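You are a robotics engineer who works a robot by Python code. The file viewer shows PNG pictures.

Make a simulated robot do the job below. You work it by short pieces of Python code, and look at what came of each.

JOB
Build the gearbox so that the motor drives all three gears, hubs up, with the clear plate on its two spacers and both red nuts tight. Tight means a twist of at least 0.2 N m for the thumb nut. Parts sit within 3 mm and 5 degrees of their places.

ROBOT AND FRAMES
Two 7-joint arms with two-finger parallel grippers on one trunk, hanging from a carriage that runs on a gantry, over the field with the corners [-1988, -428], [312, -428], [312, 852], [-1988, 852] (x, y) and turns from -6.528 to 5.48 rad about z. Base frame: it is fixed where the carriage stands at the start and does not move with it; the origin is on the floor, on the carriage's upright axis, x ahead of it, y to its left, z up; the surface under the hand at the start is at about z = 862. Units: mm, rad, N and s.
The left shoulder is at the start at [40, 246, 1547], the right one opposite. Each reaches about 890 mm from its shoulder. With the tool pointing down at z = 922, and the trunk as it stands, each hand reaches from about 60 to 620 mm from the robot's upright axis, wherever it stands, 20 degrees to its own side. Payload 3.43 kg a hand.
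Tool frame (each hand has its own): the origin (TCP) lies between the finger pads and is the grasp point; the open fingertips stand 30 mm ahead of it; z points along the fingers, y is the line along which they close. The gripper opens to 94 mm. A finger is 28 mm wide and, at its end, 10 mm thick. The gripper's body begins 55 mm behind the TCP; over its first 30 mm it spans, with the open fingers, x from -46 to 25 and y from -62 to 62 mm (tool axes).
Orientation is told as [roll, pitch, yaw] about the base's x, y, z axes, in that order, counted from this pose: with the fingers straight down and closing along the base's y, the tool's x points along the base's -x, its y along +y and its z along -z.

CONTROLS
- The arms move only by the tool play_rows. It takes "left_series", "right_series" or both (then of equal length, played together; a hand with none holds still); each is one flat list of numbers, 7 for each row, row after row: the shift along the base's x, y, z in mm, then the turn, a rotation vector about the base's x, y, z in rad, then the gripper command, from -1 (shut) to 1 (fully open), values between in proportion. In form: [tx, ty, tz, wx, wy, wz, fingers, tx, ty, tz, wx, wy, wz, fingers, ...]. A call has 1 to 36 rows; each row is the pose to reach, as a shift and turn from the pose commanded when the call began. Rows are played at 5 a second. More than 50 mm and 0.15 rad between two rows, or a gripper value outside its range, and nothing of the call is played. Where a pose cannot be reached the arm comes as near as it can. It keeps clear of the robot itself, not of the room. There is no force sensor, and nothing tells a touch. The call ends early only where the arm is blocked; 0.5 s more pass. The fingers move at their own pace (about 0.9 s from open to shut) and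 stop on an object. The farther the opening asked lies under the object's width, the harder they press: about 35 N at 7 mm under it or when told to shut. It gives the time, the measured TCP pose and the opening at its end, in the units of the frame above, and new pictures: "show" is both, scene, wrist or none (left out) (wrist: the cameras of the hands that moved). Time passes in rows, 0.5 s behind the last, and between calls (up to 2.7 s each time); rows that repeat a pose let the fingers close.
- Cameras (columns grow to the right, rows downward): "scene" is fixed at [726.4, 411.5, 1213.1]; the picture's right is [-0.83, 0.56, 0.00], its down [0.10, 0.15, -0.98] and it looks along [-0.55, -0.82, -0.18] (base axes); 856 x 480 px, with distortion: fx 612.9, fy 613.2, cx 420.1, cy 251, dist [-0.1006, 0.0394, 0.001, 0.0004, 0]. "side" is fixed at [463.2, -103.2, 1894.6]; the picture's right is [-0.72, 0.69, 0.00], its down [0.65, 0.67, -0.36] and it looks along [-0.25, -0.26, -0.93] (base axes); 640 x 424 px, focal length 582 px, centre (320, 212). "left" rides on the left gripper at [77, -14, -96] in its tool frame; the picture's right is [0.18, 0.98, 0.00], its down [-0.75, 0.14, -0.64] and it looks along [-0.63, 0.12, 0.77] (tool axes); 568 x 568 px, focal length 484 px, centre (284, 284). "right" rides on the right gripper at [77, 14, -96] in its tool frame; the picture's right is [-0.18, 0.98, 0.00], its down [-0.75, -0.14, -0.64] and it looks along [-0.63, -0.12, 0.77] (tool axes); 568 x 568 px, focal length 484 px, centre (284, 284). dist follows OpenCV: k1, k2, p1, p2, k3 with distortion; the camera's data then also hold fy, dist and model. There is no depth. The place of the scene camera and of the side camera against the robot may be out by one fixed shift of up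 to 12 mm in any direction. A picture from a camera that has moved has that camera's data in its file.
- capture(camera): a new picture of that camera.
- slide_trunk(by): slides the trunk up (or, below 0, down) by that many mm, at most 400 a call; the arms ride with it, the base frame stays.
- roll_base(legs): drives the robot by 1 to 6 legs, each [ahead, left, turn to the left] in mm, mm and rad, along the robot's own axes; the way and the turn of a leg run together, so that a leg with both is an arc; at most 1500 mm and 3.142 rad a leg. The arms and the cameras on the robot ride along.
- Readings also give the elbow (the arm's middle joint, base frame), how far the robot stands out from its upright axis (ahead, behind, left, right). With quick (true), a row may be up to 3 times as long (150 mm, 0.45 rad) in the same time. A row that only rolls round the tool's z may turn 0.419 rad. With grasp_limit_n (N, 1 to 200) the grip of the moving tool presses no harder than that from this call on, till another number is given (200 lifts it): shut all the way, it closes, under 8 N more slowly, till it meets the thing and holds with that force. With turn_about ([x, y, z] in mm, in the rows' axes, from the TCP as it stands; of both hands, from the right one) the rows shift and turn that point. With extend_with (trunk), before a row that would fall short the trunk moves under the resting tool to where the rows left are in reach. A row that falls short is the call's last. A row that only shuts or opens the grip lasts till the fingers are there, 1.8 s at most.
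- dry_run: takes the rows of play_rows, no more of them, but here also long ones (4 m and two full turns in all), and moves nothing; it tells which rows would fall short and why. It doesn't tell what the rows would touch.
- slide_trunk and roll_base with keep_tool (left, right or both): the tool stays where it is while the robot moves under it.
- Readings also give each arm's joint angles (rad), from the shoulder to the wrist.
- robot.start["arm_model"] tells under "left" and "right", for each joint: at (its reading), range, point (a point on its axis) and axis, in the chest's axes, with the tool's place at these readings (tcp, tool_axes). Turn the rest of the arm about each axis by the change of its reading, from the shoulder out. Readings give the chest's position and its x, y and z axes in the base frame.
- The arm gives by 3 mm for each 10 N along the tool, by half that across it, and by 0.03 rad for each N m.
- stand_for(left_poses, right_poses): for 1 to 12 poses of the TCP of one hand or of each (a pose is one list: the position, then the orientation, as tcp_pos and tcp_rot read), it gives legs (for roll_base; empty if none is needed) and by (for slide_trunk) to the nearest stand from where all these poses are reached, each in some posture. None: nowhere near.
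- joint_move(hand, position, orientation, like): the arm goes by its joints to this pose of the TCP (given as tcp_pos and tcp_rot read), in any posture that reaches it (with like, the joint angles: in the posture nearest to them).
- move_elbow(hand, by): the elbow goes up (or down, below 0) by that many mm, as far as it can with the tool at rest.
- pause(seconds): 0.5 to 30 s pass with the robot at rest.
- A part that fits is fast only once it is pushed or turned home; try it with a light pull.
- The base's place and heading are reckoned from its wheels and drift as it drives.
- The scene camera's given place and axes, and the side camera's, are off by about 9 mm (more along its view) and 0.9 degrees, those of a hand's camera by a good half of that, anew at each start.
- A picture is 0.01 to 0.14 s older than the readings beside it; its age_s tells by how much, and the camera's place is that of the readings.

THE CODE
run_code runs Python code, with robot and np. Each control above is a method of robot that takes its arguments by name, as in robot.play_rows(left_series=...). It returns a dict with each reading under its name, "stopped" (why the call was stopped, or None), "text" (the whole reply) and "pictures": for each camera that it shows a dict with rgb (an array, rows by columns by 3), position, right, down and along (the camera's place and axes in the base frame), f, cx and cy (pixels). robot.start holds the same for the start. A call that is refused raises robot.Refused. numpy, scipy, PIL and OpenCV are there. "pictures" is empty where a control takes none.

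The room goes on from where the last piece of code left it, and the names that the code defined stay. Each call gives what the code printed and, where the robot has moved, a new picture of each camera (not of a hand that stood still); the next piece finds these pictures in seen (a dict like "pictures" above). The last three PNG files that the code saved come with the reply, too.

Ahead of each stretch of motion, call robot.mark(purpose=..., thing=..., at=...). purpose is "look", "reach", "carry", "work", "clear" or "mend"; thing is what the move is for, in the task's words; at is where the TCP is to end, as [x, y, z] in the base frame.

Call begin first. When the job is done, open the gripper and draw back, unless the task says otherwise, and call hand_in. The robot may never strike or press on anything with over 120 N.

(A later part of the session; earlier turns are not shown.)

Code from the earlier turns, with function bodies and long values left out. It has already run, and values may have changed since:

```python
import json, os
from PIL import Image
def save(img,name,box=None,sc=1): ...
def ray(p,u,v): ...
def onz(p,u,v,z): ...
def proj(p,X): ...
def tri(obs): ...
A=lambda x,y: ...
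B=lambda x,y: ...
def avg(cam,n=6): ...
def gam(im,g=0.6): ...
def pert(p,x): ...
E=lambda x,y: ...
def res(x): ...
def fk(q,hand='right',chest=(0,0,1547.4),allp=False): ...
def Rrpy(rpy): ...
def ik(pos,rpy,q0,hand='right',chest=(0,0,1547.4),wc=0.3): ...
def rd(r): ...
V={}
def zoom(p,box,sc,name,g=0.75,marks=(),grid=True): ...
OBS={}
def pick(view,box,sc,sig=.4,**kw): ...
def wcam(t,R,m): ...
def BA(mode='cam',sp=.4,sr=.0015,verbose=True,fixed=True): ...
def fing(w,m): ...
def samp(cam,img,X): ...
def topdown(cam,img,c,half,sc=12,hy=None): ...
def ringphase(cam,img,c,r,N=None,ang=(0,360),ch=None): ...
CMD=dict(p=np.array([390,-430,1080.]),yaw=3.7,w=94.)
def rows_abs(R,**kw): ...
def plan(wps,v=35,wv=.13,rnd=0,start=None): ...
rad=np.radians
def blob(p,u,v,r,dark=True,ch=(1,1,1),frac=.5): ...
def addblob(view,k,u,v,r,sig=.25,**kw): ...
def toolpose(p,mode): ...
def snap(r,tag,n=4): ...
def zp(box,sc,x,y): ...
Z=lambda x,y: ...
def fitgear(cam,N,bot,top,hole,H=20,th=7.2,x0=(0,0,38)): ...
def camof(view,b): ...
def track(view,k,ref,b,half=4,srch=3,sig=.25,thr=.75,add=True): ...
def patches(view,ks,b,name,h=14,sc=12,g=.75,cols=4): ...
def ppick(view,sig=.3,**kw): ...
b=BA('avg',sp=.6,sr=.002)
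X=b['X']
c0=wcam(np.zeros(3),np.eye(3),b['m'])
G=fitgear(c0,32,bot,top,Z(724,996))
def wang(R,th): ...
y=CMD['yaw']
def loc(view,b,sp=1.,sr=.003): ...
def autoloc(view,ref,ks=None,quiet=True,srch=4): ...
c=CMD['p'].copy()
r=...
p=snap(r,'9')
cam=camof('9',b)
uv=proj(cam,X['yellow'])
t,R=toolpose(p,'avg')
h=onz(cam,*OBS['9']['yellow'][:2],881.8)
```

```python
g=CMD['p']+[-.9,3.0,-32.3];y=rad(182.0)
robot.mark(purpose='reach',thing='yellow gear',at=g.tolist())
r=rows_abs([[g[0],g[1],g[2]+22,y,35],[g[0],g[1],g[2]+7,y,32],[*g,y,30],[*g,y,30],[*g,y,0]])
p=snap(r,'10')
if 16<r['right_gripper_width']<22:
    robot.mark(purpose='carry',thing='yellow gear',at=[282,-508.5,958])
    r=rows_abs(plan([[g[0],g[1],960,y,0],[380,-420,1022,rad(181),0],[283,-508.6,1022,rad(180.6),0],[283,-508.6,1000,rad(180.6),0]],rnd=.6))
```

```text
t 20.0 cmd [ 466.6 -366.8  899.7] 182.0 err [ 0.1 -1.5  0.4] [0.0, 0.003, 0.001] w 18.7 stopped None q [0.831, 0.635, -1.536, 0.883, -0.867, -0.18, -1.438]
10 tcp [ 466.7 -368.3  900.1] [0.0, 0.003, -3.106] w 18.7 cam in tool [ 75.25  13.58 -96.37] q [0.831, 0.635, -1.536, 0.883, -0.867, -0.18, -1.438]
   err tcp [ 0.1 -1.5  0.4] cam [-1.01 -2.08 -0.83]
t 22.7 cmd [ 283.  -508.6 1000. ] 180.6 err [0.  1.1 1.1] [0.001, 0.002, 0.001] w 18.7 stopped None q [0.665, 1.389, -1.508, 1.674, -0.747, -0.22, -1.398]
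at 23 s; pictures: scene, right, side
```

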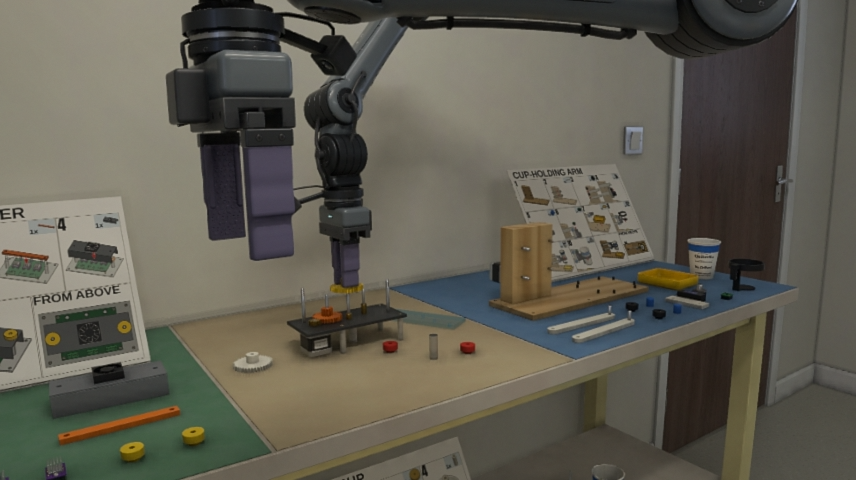

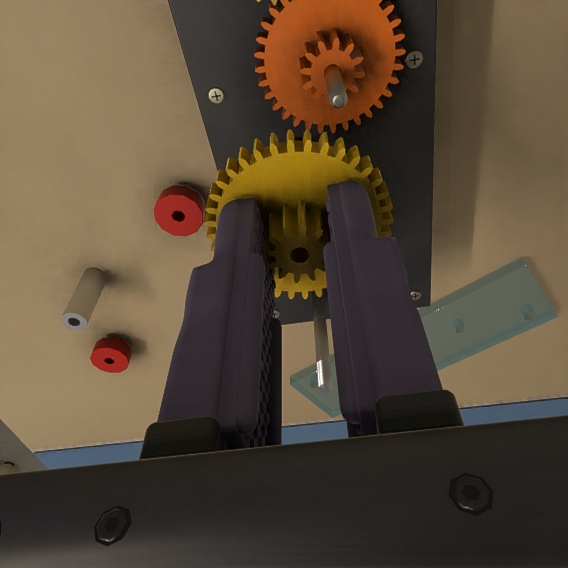

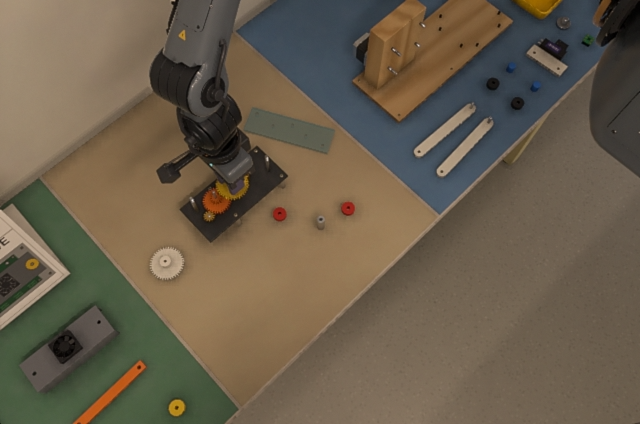

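```python
p=snap(r,'11');t,R=autoloc('11','5')
zoom(p,(200,125,400,310),7,'a.png',.6);save(gam(p['rgb'],.8),'b.png',None,2)
```

```text
11 tcp [ 283.  -507.5 1001.1] [0.001, 0.002, -3.13] w 18.7 cam in tool [ 75.15  13.07 -97.14] q [0.665, 1.389, -1.508, 1.674, -0.747, -0.22, -1.398]
   err tcp [0.  1.1 1.1] cam [-1.12  1.1   0.57]
loc 11 [ 282.9  -506.93 1000.67] tcp-cmd [-0.1   1.67  0.67] rms 0.33 n 5
  used ['scr1', 'scr4', 'nut1', 'nut2', 'sp']
at 23 s; pictures: a.png, b.png
```

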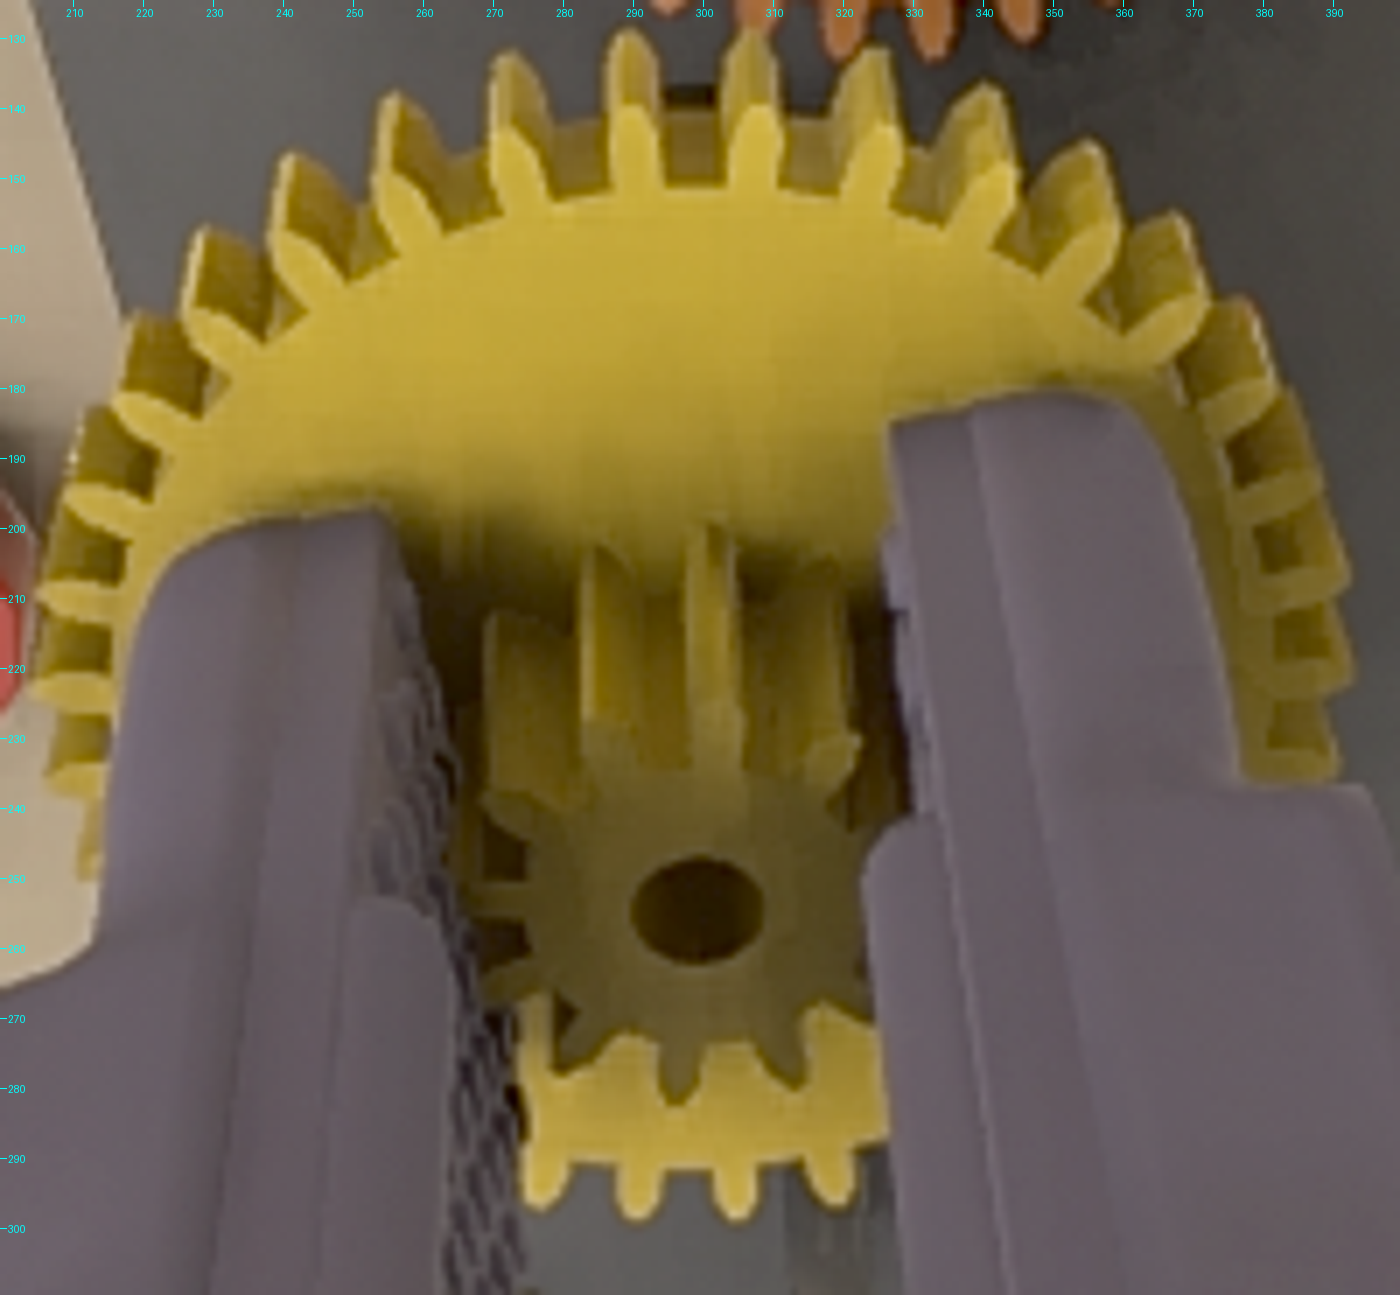

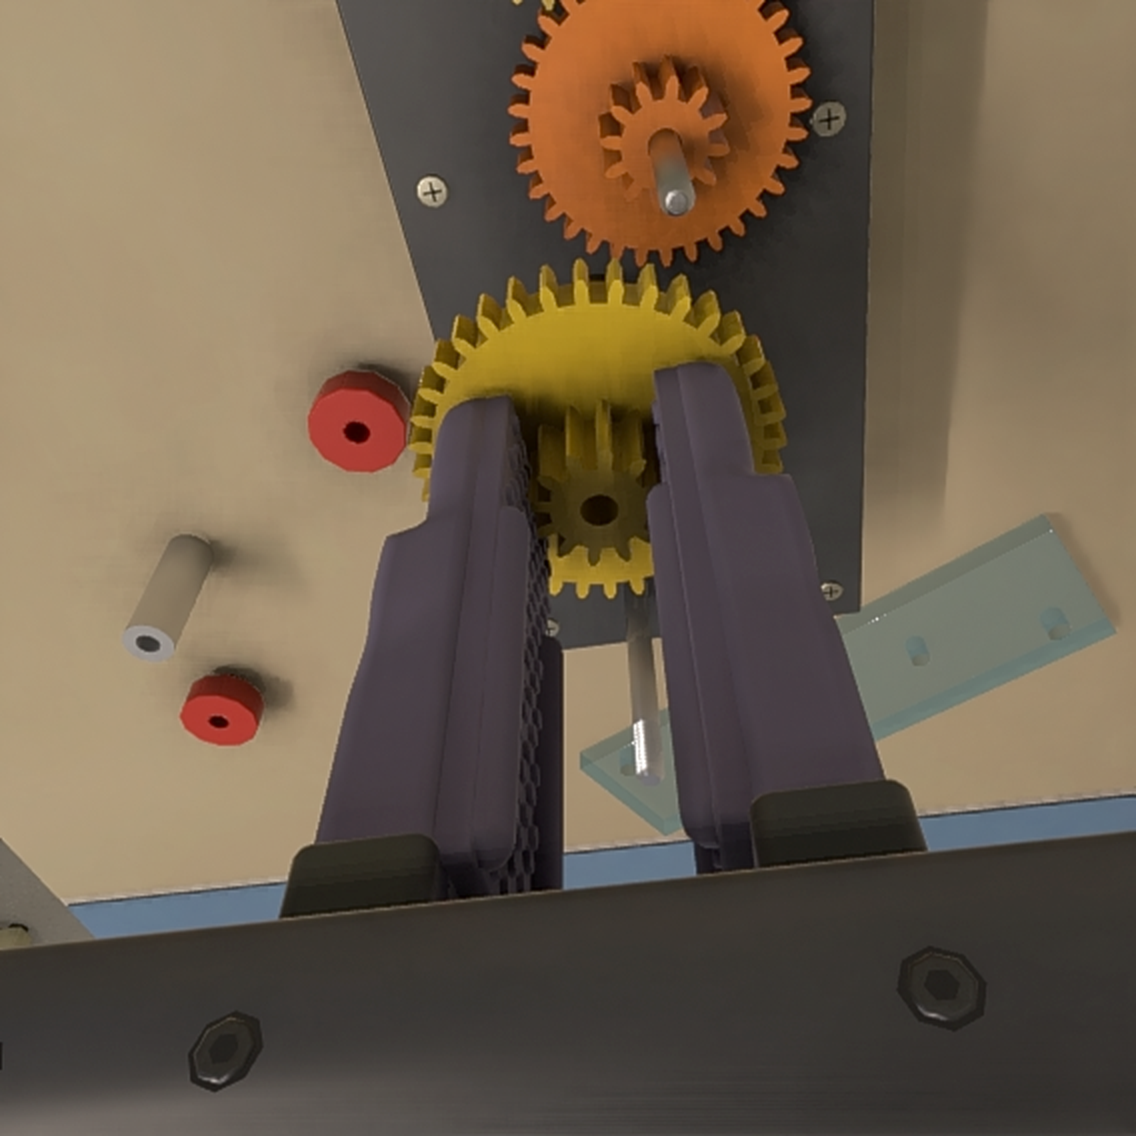

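```python
Z=lambda x,y:zp((200,125),7,x,y)
botY={-5:Z(204,229),-4:Z(291,152),-3:Z(394,92),-2:Z(509,51),-1:Z(629,30),0:Z(752,28),1:Z(873,47),2:Z(988,85),3:Z(1091,141),4:Z(1180,212),5:Z(1247,298)}
topY={-8:Z(38,594),-7:Z(64,493),-6:Z(114,400),-5:Z(185,313),-4:Z(276,236),-3:Z(384,174),-2:Z(506,130),-1:Z(632,107),0:Z(761,105),1:Z(887,126),2:Z(1009,166),3:Z(1115,229),4:Z(1206,303),19:Z(540,1210),18:Z(637,1221),17:Z(738,1222),16:Z(837,1208)}
GY=fitgear(c0,36,botY,topY,Z(698,911))
track('11','scr3','1',b,half=3);track('11','sh1','4',b,half=2.2)
patches('11',['sh1','scr3','postB','c3'],b,'a.png')
cam=b['cams']['11']
print('orange pinion',ringphase(cam,p['rgb'],[*X['sh1'][:2],932.2],8.8,12,ch=[1,1,1]),'big',ringphase(cam,p['rgb'],[*X['sh1'][:2],919.3],23.8,32,ang=(60,300),ch=[1,0,-1]))
a=np.radians(np.arange(12)*30+16.2)
zoom(p,(290,15,380,115),10,'b.png',marks=list(proj(cam,np.c_[X['sh1'][0]+10.2*np.cos(a),X['sh1'][1]+10.2*np.sin(a),0*a+932.2])))
```

```text
bottom centre [ 0.02  0.1  38.23] tilt [ 0.04 -0.43] phase 15.06 r,th,H [28.19  7.57 20.31] rms 0.24
11 scr3 [415.46 294.48] ncc 0.70 shift [ 0.6 -0.3] REJECTED
11 sh1 [338.37 100.55] ncc 0.82 shift [0.1 0. ] 
orange pinion (12, np.float64(16.47), np.float64(31.5)) big (32, np.float64(7.9), np.float64(25.5))
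at 23 s; pictures: a.png, b.png
```

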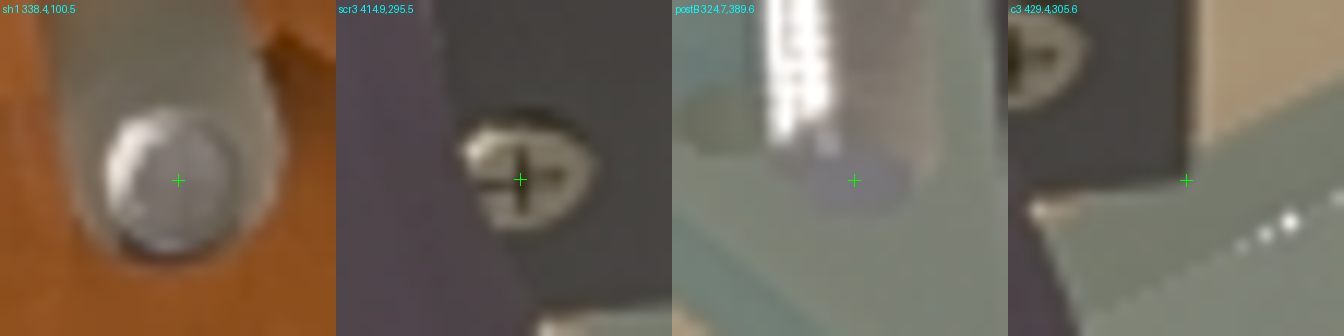

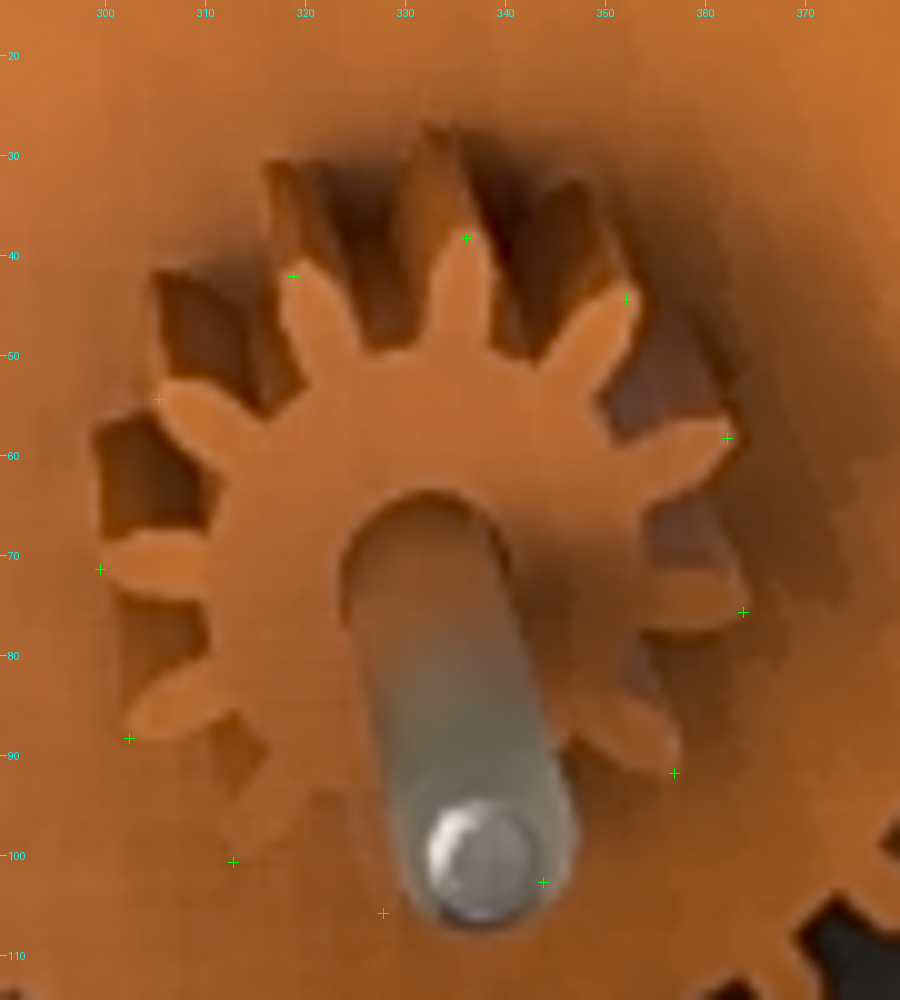

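```python
ppick('11',sh1=(172,181),scr3=(522,179));ppick('11',sig=.5,postB=(856,185))
ALL={v:OBS[v] for v in OBS}
for v in('6','7','8','9'): OBS.pop(v,None)
bo=b;b=BA('avg',sp=.7,sr=.002,verbose=False);X=b['X']
for v in('6','7','8'): OBS[v]=ALL[v];loc(v,b,2);
c0=wcam(np.zeros(3),np.eye(3),b['m']);GY=fitgear(c0,36,botY,topY,Z(698,911))
t,R=b['tp']['11'];gb=t+R@GY[:3];d=X['sh2']-gb;print(gb,X['sh2'],d,X['col2'])
def meshphase(cp,ph,cg,N):
    a=np.degrees(np.arctan2(cg[1]-cp[1],cg[0]-cp[0]));off=(ph+15-a+15)%30-15
    return (a+180-off*12/N)%(360/N)
want=meshphase(X['sh1'],16.3,X['sh2'],36);have=wang(R,GY[5])%10;dy=(want-have+5)%10-5;print(want,have,dy)
```

```text
avg cost 29.6 mount [ 4.21 -2.81  5.25] [ 0.06 -0.51  0.16] -0.0004 +- [0.42 0.36 0.56] [0.09 0.1  0.16]
loc 6 [ 314.94 -523.52  989.74] tcp-cmd [-0.67  0.41  1.29] rms 0.32 n 8
loc 7 [ 314.92 -523.47  984.47] tcp-cmd [-0.7   0.46  1.01] rms 0.33 n 8
loc 8 [ 314.99 -523.47  950.11] tcp-cmd [-0.63  0.47  0.96] rms 0.67 n 8
bottom centre [ 0.02  0.09 38.22] tilt [ 0.05 -0.43] phase 15.05 r,th,H [28.19  7.57 20.31] rms 0.24
[ 282.8  -507.2   962.44] [ 281.21 -508.21  956.05] [-1.59 -1.   -6.39] [ 281.21 -508.2   920.36]
5.851189410350571 5.58149070557957 0.26969870477100066
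at 23 s; pictures: none, as the robot has not moved
```

```python
c=CMD['p']+[d[0],d[1],0];y=CMD['yaw']+rad(dy)
r=rows_abs([[*(c-[0,0,k]),y,0] for k in(2,4,6,9,13)])
p=snap(r,'12');t,R=autoloc('12','11');print('gear',t+R@GY[:3],X['sh2'],blob(p,299,254.6,14,ch=(1,1,0)),blob(V['11'],299,254.6,14,ch=(1,1,0)),wang(R,GY[5])%10)
```

```text
t 24.3 cmd [ 281.41 -509.6   987.  ] 180.9 err [0.29 1.1  0.  ] [0.001, 0.001, -0.004] w 18.7 stopped None q [0.648, 1.361, -1.515, 1.634, -0.721, -0.213, -1.412]
12 tcp [ 281.7 -508.5  987. ] [0.001, 0.001, -3.13] w 18.7 cam in tool [ 75.26  12.67 -99.51] q [0.648, 1.361, -1.515, 1.634, -0.721, -0.213, -1.412]
   err tcp [0.29 1.1  0.  ] cam [-0.62  1.6   1.77]
loc 12 [ 281.13 -508.49  987.5 ] tcp-cmd [-0.28  1.11  0.5 ] rms 0.42 n 7
  used ['scr1', 'scr4', 'nut1', 'nut2', 'sp', 'sh1', 'postB']
gear [ 281.16 -508.56  949.28] [ 281.21 -508.21  956.05] (np.float64(299.28), np.float64(254.63), np.float64(16.77)) (np.float64(299.31), np.float64(254.62), np.float64(16.76)) 5.587534673104363
at 24 s; pictures: scene, right, side
```

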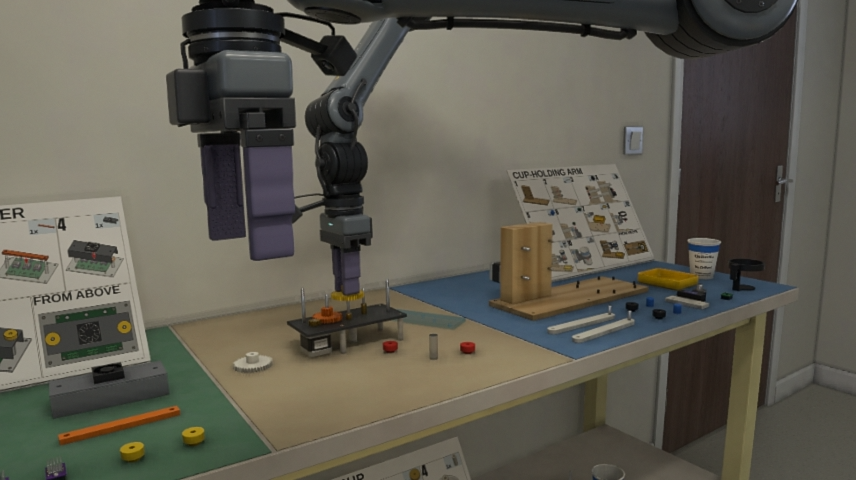

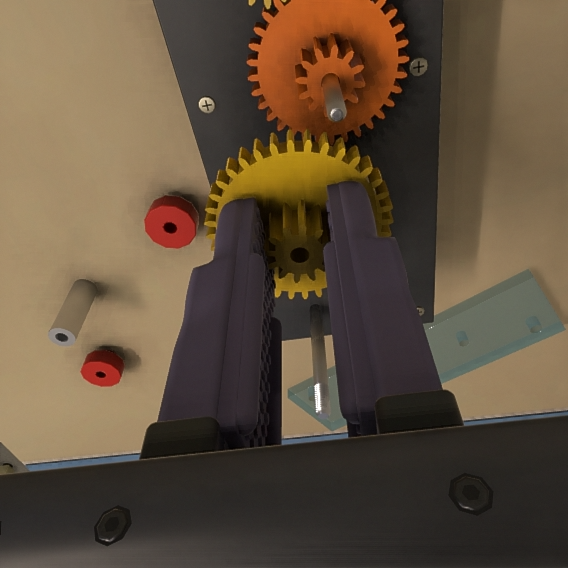

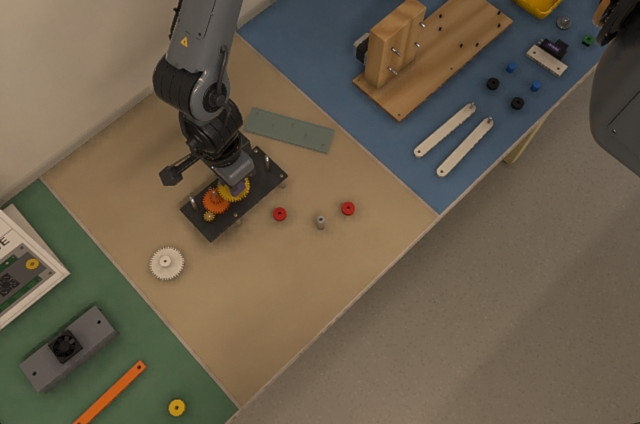

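```python
c=CMD['p'].copy()+[0,.2,0];y=CMD['yaw']+rad(.2)
r=rows_abs([[*(c-[0,0,k]),y,0] for k in(6,13,16.5,19,22)])
p=snap(r,'13');t,R=autoloc('13','12');gb=t+R@GY[:3];hb=blob(p,299,254.6,14,ch=(1,1,0));print('gear',gb,hb,wang(R,GY[5])%10)
if gb[2]<928.3:
    dz=gb[2]-920.5;c=CMD['p'].copy()
    r=rows_abs([[*(c-[0,0,dz*k]),y,0] for k in(.6,1)])
    p=snap(r,'14');t,R=autoloc('14','13');print('gear',t+R@GY[:3])
save(gam(p['rgb'],.7),'a.png',(150,40,450,340),4)
```

```text
t 25.7 cmd [ 281.41 -509.4   965.  ] 181.1 err [-0.31  0.8   0.  ] [-0.005, -0.001, -0.0] w 18.7 stopped None q [0.625, 1.312, -1.527, 1.562, -0.686, -0.199, -1.443]
13 tcp [ 281.1 -508.6  965. ] [-0.005, -0.001, -3.123] w 18.7 cam in tool [ 76.25  13.63 -97.75] q [0.625, 1.312, -1.527, 1.562, -0.686, -0.199, -1.443]
   err tcp [-0.31  0.8   0.  ] cam [-0.35 -0.12  0.07]
loc 13 [ 280.92 -508.72  965.97] tcp-cmd [-0.49  0.68  0.97] rms 0.26 n 5
  used ['scr1', 'scr4', 'nut1', 'nut2', 'sp']
gear [ 280.84 -508.61  927.75] (np.float64(307.7), np.float64(247.53), np.float64(18.58)) 6.125198087294002
t 26.4 cmd [ 281.41 -509.4   957.75] 181.1 err [ 0.79  0.9  -0.05] [-0.005, -0.001, -0.0] w 18.7 stopped None q [0.616, 1.295, -1.531, 1.539, -0.674, -0.195, -1.449]
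14 tcp [ 282.2 -508.5  957.7] [-0.005, -0.001, -3.123] w 18.7 cam in tool [ 75.66  13.22 -97.94] q [0.616, 1.295, -1.531, 1.539, -0.674, -0.195, -1.449]
   err tcp [ 0.79  0.9  -0.05] cam [0.1  0.19 0.23]
loc 14 [ 280.99 -508.64  959.22] tcp-cmd [-0.41  0.76  1.47] rms 0.43 n 5
  used ['scr1', 'scr4', 'nut1', 'nut2', 'sp']
gear [ 280.92 -508.56  921.  ]
at 26 s; pictures: scene, right, side, a.png
```

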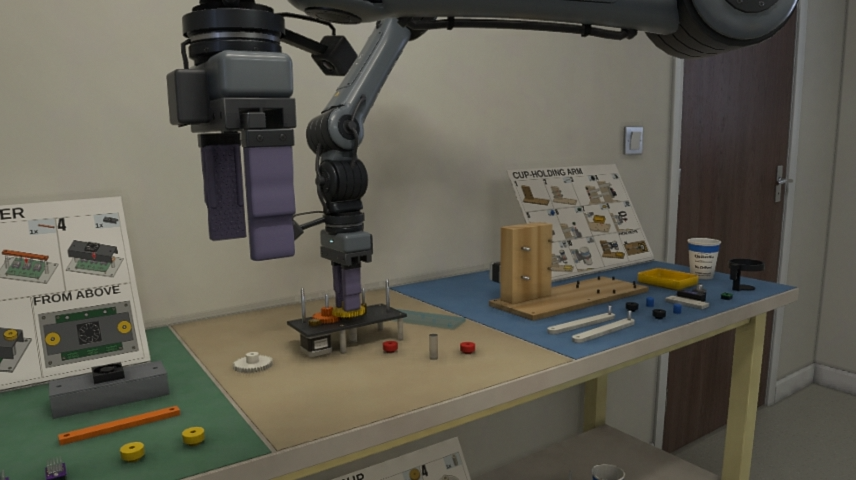

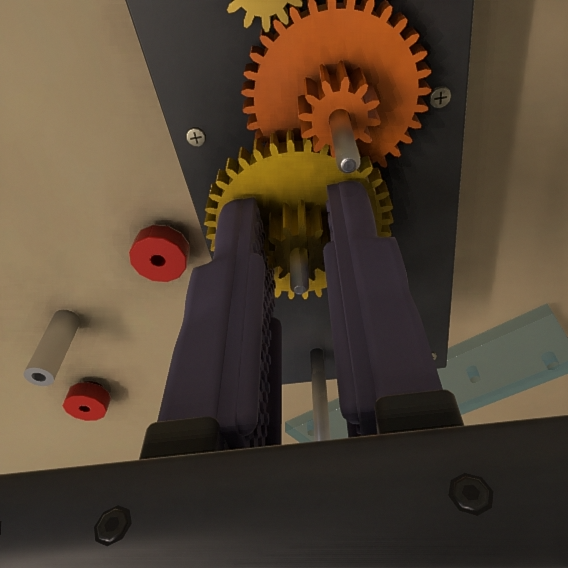

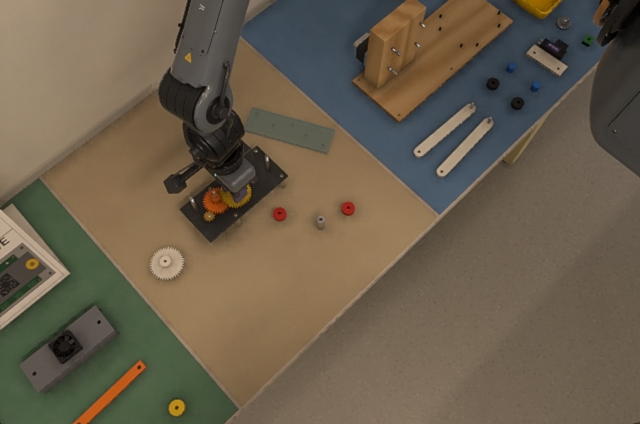

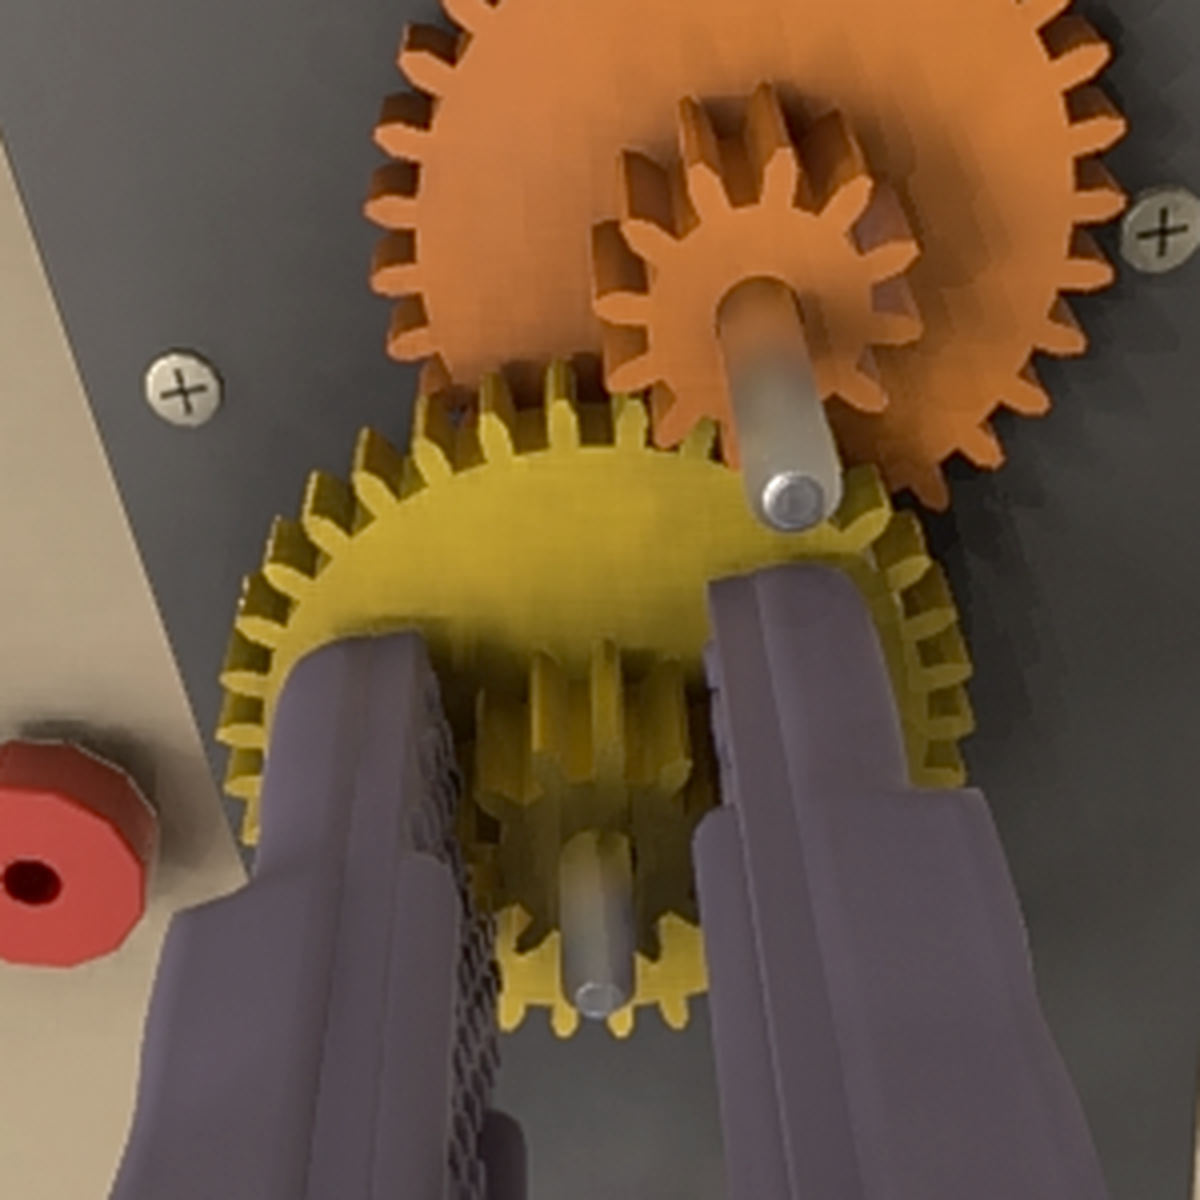

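```python
c=CMD['p'].copy();y=CMD['yaw']
want=meshphase(X['sh2'],16.1,X['sh3'],40);dy=(want-.85+4.5)%9-4.5;print(want,dy);yw=rad(181-dy)
robot.mark(purpose='clear',thing='yellow gear',at=[c[0],c[1],1015])
r=rows_abs([[*c,y,30]])
robot.mark(purpose='reach',thing='white gear',at=[453.5,-513.4,899])
r=rows_abs(plan([[c[0],c[1],1022,y,34],[420,-510,1018,yw,38],[453.6,-513.4,980,yw,38],[453.6,-513.4,932,yw,38]],rnd=.6))
```

```text
7.71644804114198 -2.1335519588580194
t 28.2 cmd [ 281.41 -509.4   957.75] 181.1 err [0.59 0.   0.35] [0.0, 0.005, 0.002] w 29.8 stopped None q [0.613, 1.297, -1.531, 1.545, -0.661, -0.202, -1.449]
t 30.8 cmd [ 453.6 -513.4  932. ] 183.1 err [-1.   0.4 -1. ] [-0.004, 0.001, -0.0] w 37.8 stopped None q [0.852, 0.798, -1.52, 0.745, -0.888, 0.012, -1.688]
at 31 s; pictures: scene, right, side
```

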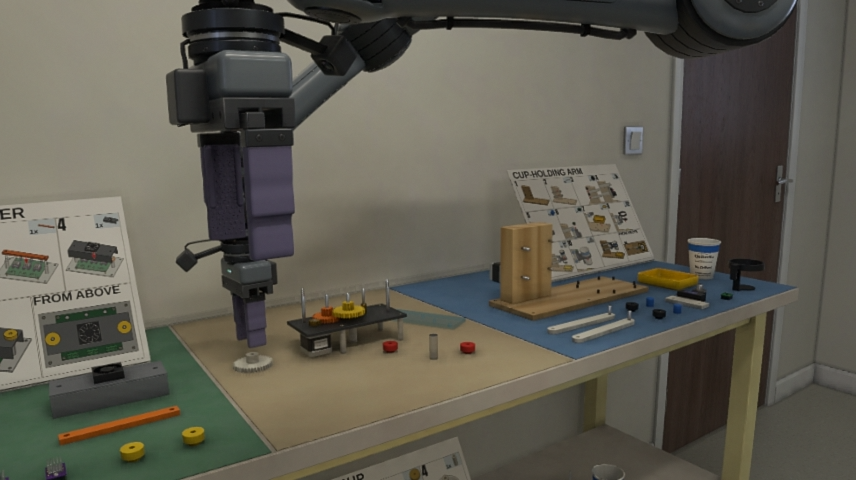

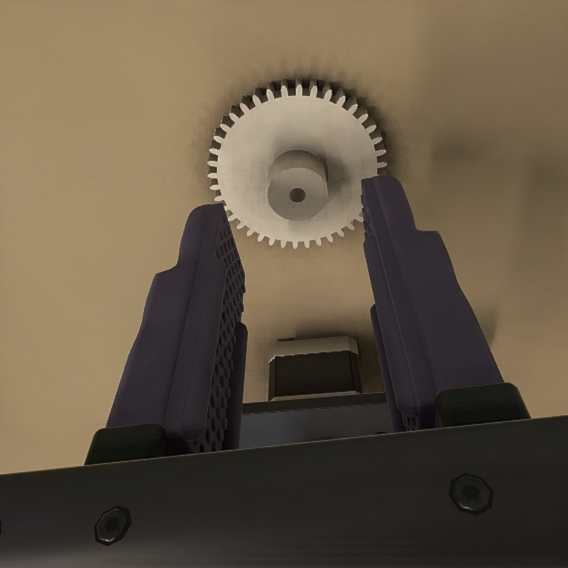

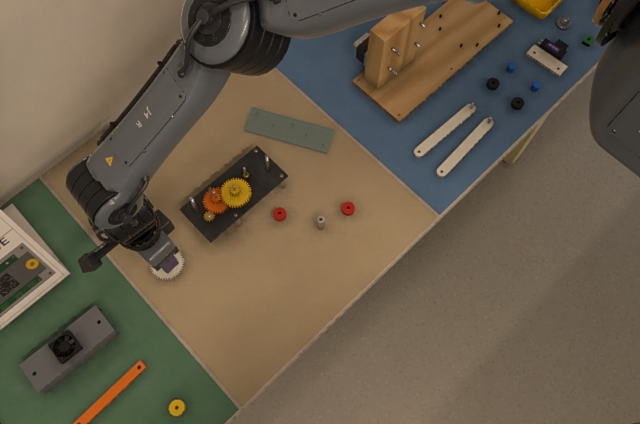

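```python
p=snap(r,'15');cam=camof('15',b);uv=proj(cam,X['white']);print(uv)
hb=blob(p,*uv,14);print(hb)
t,R=toolpose(p,'avg');h=onz(cam,*hb[:2],881.9);print('hub',h,'rel',h-t)
print([ringphase(cam,p['rgb'],[*h[:2],869],r_,40) for r_ in(29.5,30.3)])
zoom(p,(190,60,410,270),5,'a.png',1)
```

```text
15 tcp [ 452.6 -513.   931. ] [-0.004, 0.001, -3.087] w 37.8 cam in tool [ 75.09  12.72 -97.98] q [0.852, 0.798, -1.52, 0.745, -0.888, 0.012, -1.688]
   err tcp [-1.   0.4 -1. ] cam [-2.39  0.62 -0.56]
[298.73 194.26]
(np.float64(297.0), np.float64(194.79), np.float64(15.05))
hub [ 452.94 -512.89  881.9 ] rel [  1.04   0.   -49.32]
[(40, np.float64(1.02), np.float64(77.6)), (40, np.float64(1.01), np.float64(70.3))]
at 31 s; pictures: a.png
```

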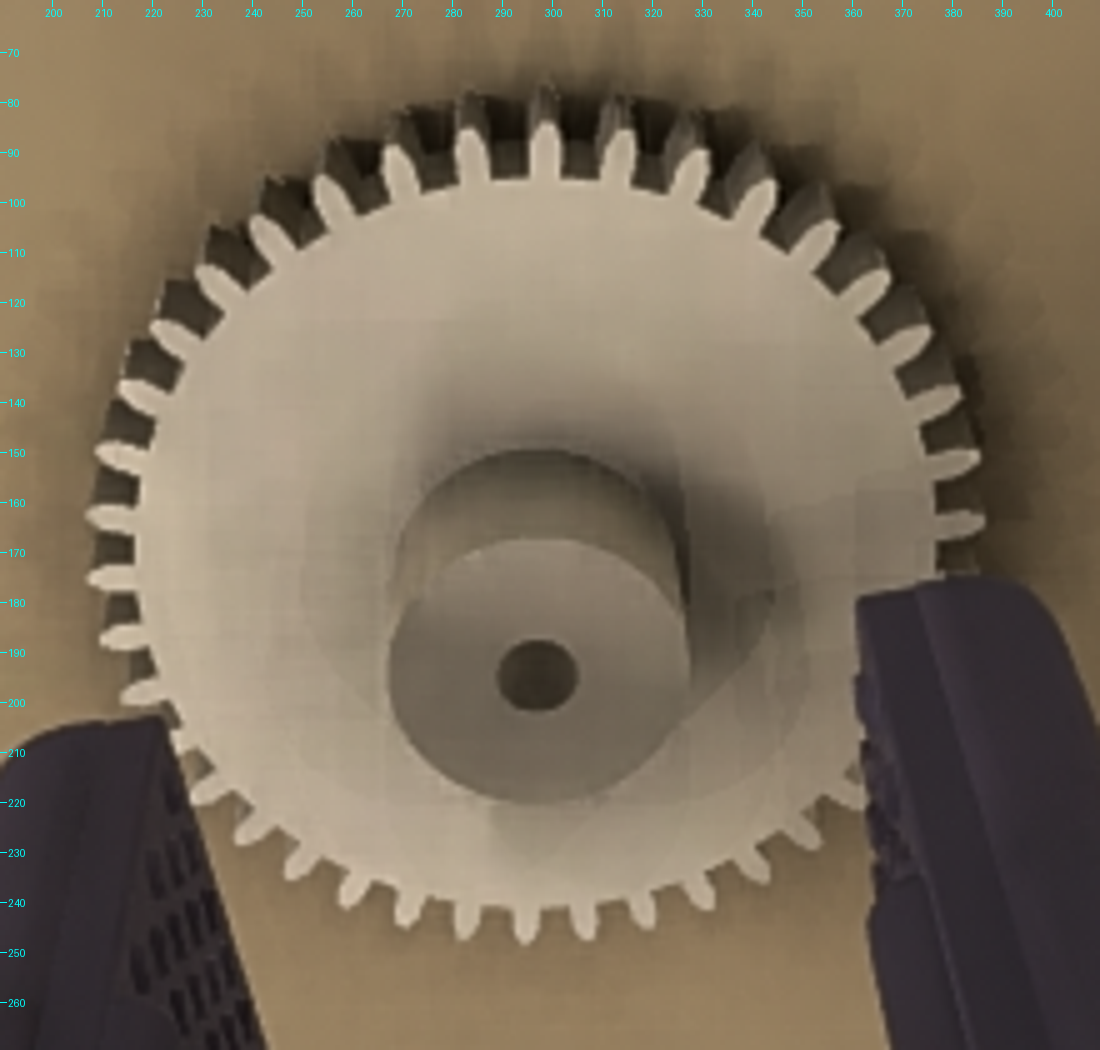

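```python
g=CMD['p']+[.8,0,-31.6];y=CMD['yaw']
robot.mark(purpose='reach',thing='white gear',at=g.tolist())
r=rows_abs([[g[0],g[1],g[2]+22,y,35],[g[0],g[1],g[2]+7,y,32],[*g,y,30],[*g,y,30],[*g,y,0]])
p=snap(r,'16')
if 16<r['right_gripper_width']<22:
    robot.mark(purpose='carry',thing='white gear',at=[244.5,-522.3,965])
    r=rows_abs(plan([[g[0],g[1],1005,y,0],[420,-516,1028,rad(182),0],[244.7,-522.5,1024,rad(180.9),0],[244.7,-522.5,999,rad(180.9),0]],rnd=.5))
```

```text
t 32.7 cmd [ 454.4 -513.4  900.4] 183.1 err [ 1.2  0.3 -0.7] [0.004, 0.0, -0.003] w 17.7 stopped None q [0.829, 0.648, -1.571, 0.478, -0.836, 0.11, -1.749]
16 tcp [ 455.6 -513.1  899.7] [0.004, 0.0, -3.09] w 17.7 cam in tool [ 75.89  14.12 -97.54] q [0.829, 0.648, -1.571, 0.478, -0.836, 0.11, -1.749]
   err tcp [ 1.2  0.3 -0.7] cam [ 1.08 -0.9  -1.02]
t 35.5 cmd [ 244.7 -522.5  999. ] 180.9 err [ 3.6 -0.8 -1.1] [-0.004, -0.004, 0.003] w 17.7 stopped None q [0.593, 1.454, -1.518, 1.705, -0.663, -0.199, -1.44]
at 36 s; pictures: scene, right, side
```

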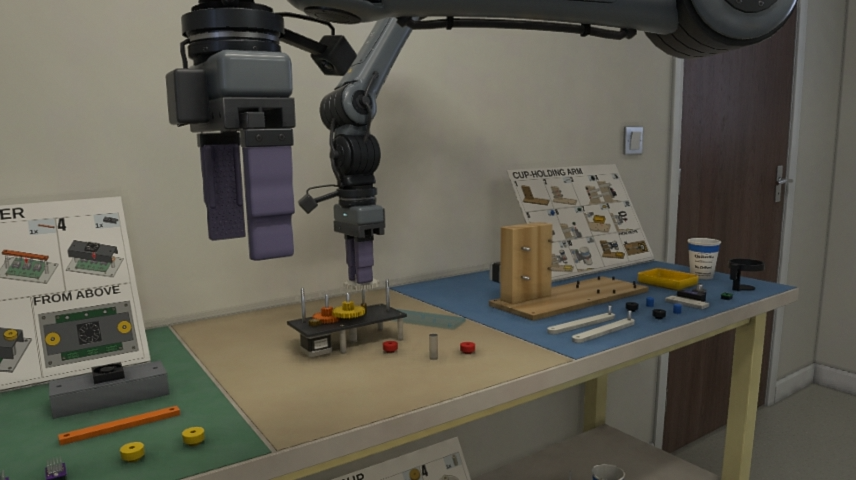

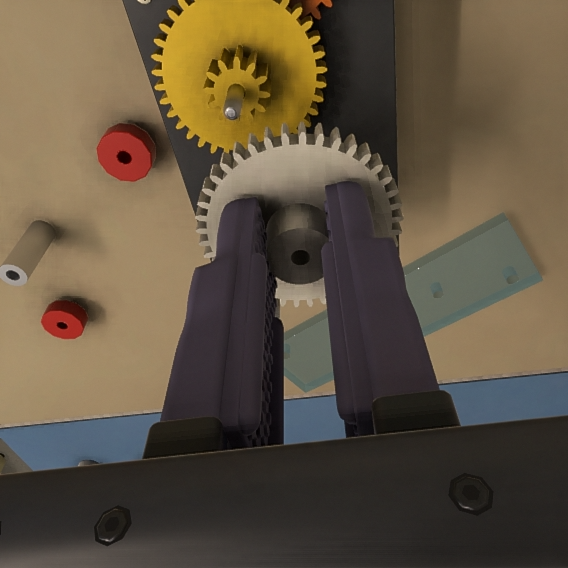

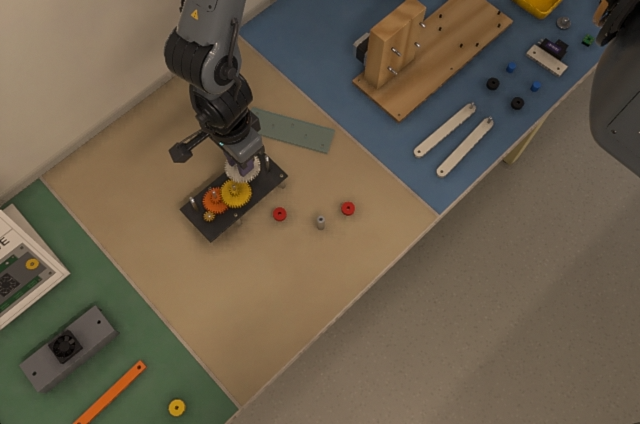

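```python
p=snap(r,'17');t,R=autoloc('17','11')
zoom(p,(190,110,410,315),6,'a.png',.8);save(gam(p['rgb'],.8),'b.png',None,2)
patches('17',['sh2','scr1','scr4','postB'],b,'c.png')
```

```text
17 tcp [ 248.3 -523.3  997.9] [-0.004, -0.004, -3.123] w 17.7 cam in tool [ 74.69  11.91 -97.55] q [0.593, 1.454, -1.518, 1.705, -0.663, -0.199, -1.44]
   err tcp [ 3.6 -0.8 -1.1] cam [ 2.14  0.09 -1.34]
loc 17 [ 247.66 -522.02  999.35] tcp-cmd [2.96 0.48 0.35] rms 0.08 n 3
  used ['nut1', 'nut2', 'sp']
at 36 s; pictures: a.png, b.png, c.png
```

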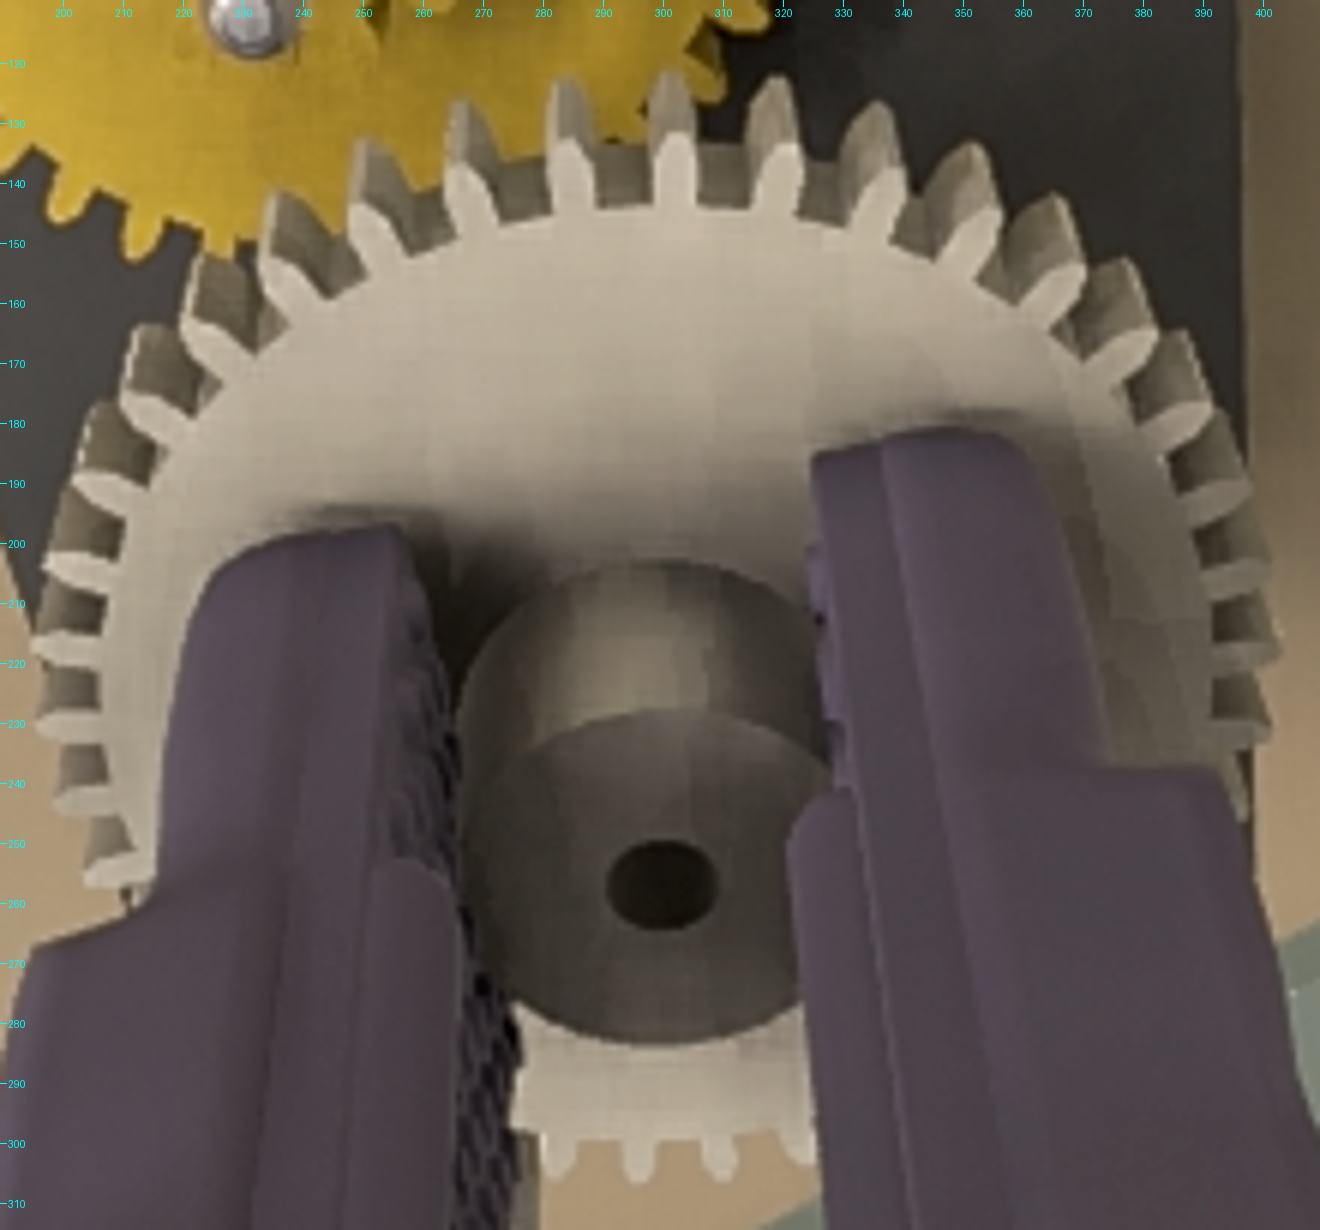

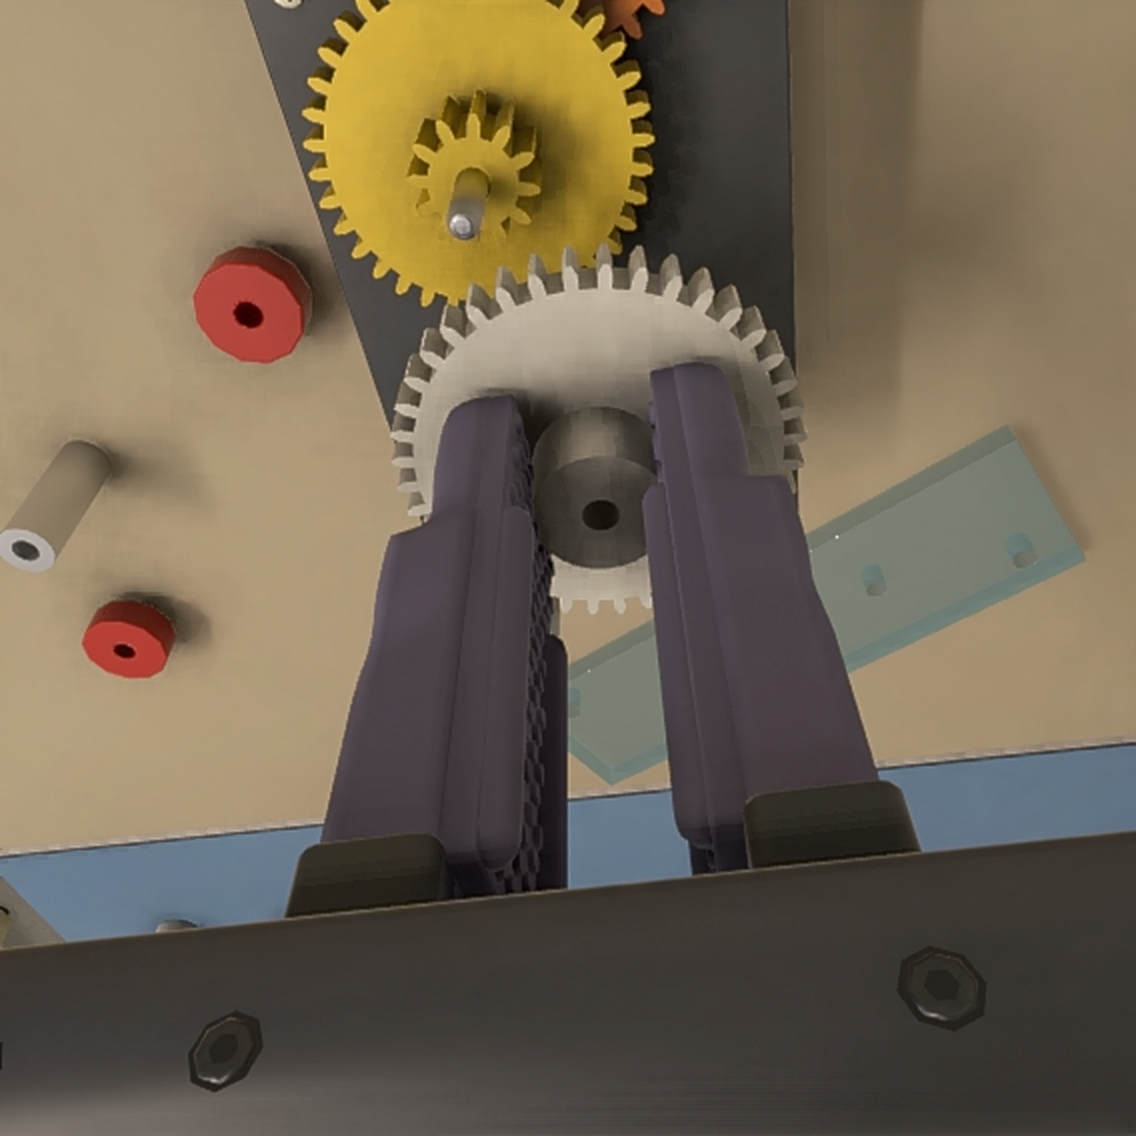

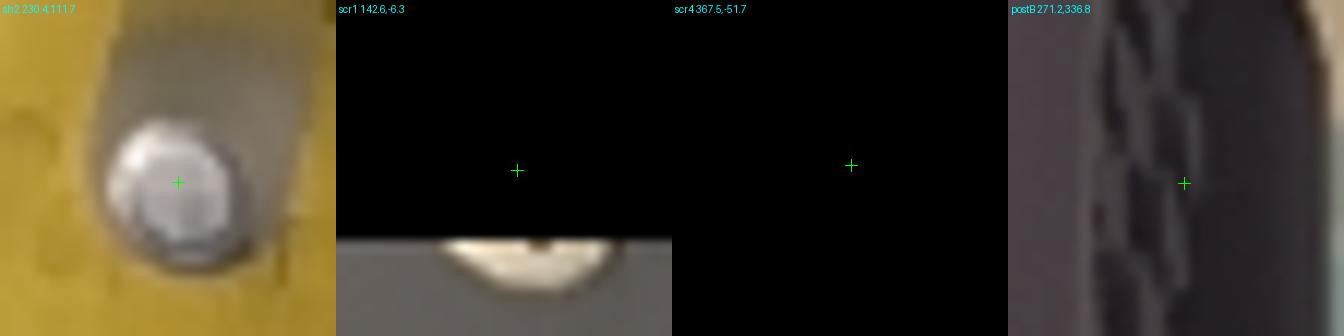

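```python
ppick('17',sh2=(181,191))
for v,a,c_ in[('17',(1084,560),(1009,426)),('11',(1115,632),(1046,514)),('5',(1041,722),(975,619)),('4',(996,580),(932,485)),('1',(787,801),(786,722))]:
    pick(v,(0,0),2,sig=.5,plA=a,plB=c_)
for i,v in enumerate(['17','11','5','4','1']): patches(v,['plA','plB'],b,f't{i}.png',cols=2,h=10,sc=12,g=1)
save(np.vstack([np.array(Image.open(f't{i}.png')) for i in range(5)]),'a.png')
for i in range(5): os.remove(f't{i}.png')
Z=lambda x,y:zp((190,110),6,x,y)
botW={-5:Z(199,257),-4:Z(275,191),-3:Z(363,138),-2:Z(461,100),-1:Z(564,78),0:Z(671,70),1:Z(777,77),2:Z(879,102),3:Z(974,142),4:Z(1058,194),5:Z(1128,259),6:Z(1184,330)}
topW={-11:Z(55,802),-10:Z(36,726),-9:Z(33,645),-8:Z(45,562),-7:Z(76,479),-6:Z(122,399),-5:Z(185,323),-4:Z(264,259),-3:Z(355,206),-2:Z(457,167),-1:Z(566,140),0:Z(677,133),1:Z(788,143),2:Z(896,169),3:Z(995,210),4:Z(1082,266),5:Z(1155,334),6:Z(1210,408),7:Z(1252,488),21:Z(555,1180),20:Z(638,1185),19:Z(724,1181)}
GW=fitgear(c0,40,botW,topW,Z(663,885));holeW=Z(663,885)
```

```text
bottom centre [-1.02  0.04 38.45] tilt [ 0.28 -0.1 ] phase 11.38 r,th,H [31.19  7.36 20.16] rms 0.22
at 36 s; pictures: a.png
```

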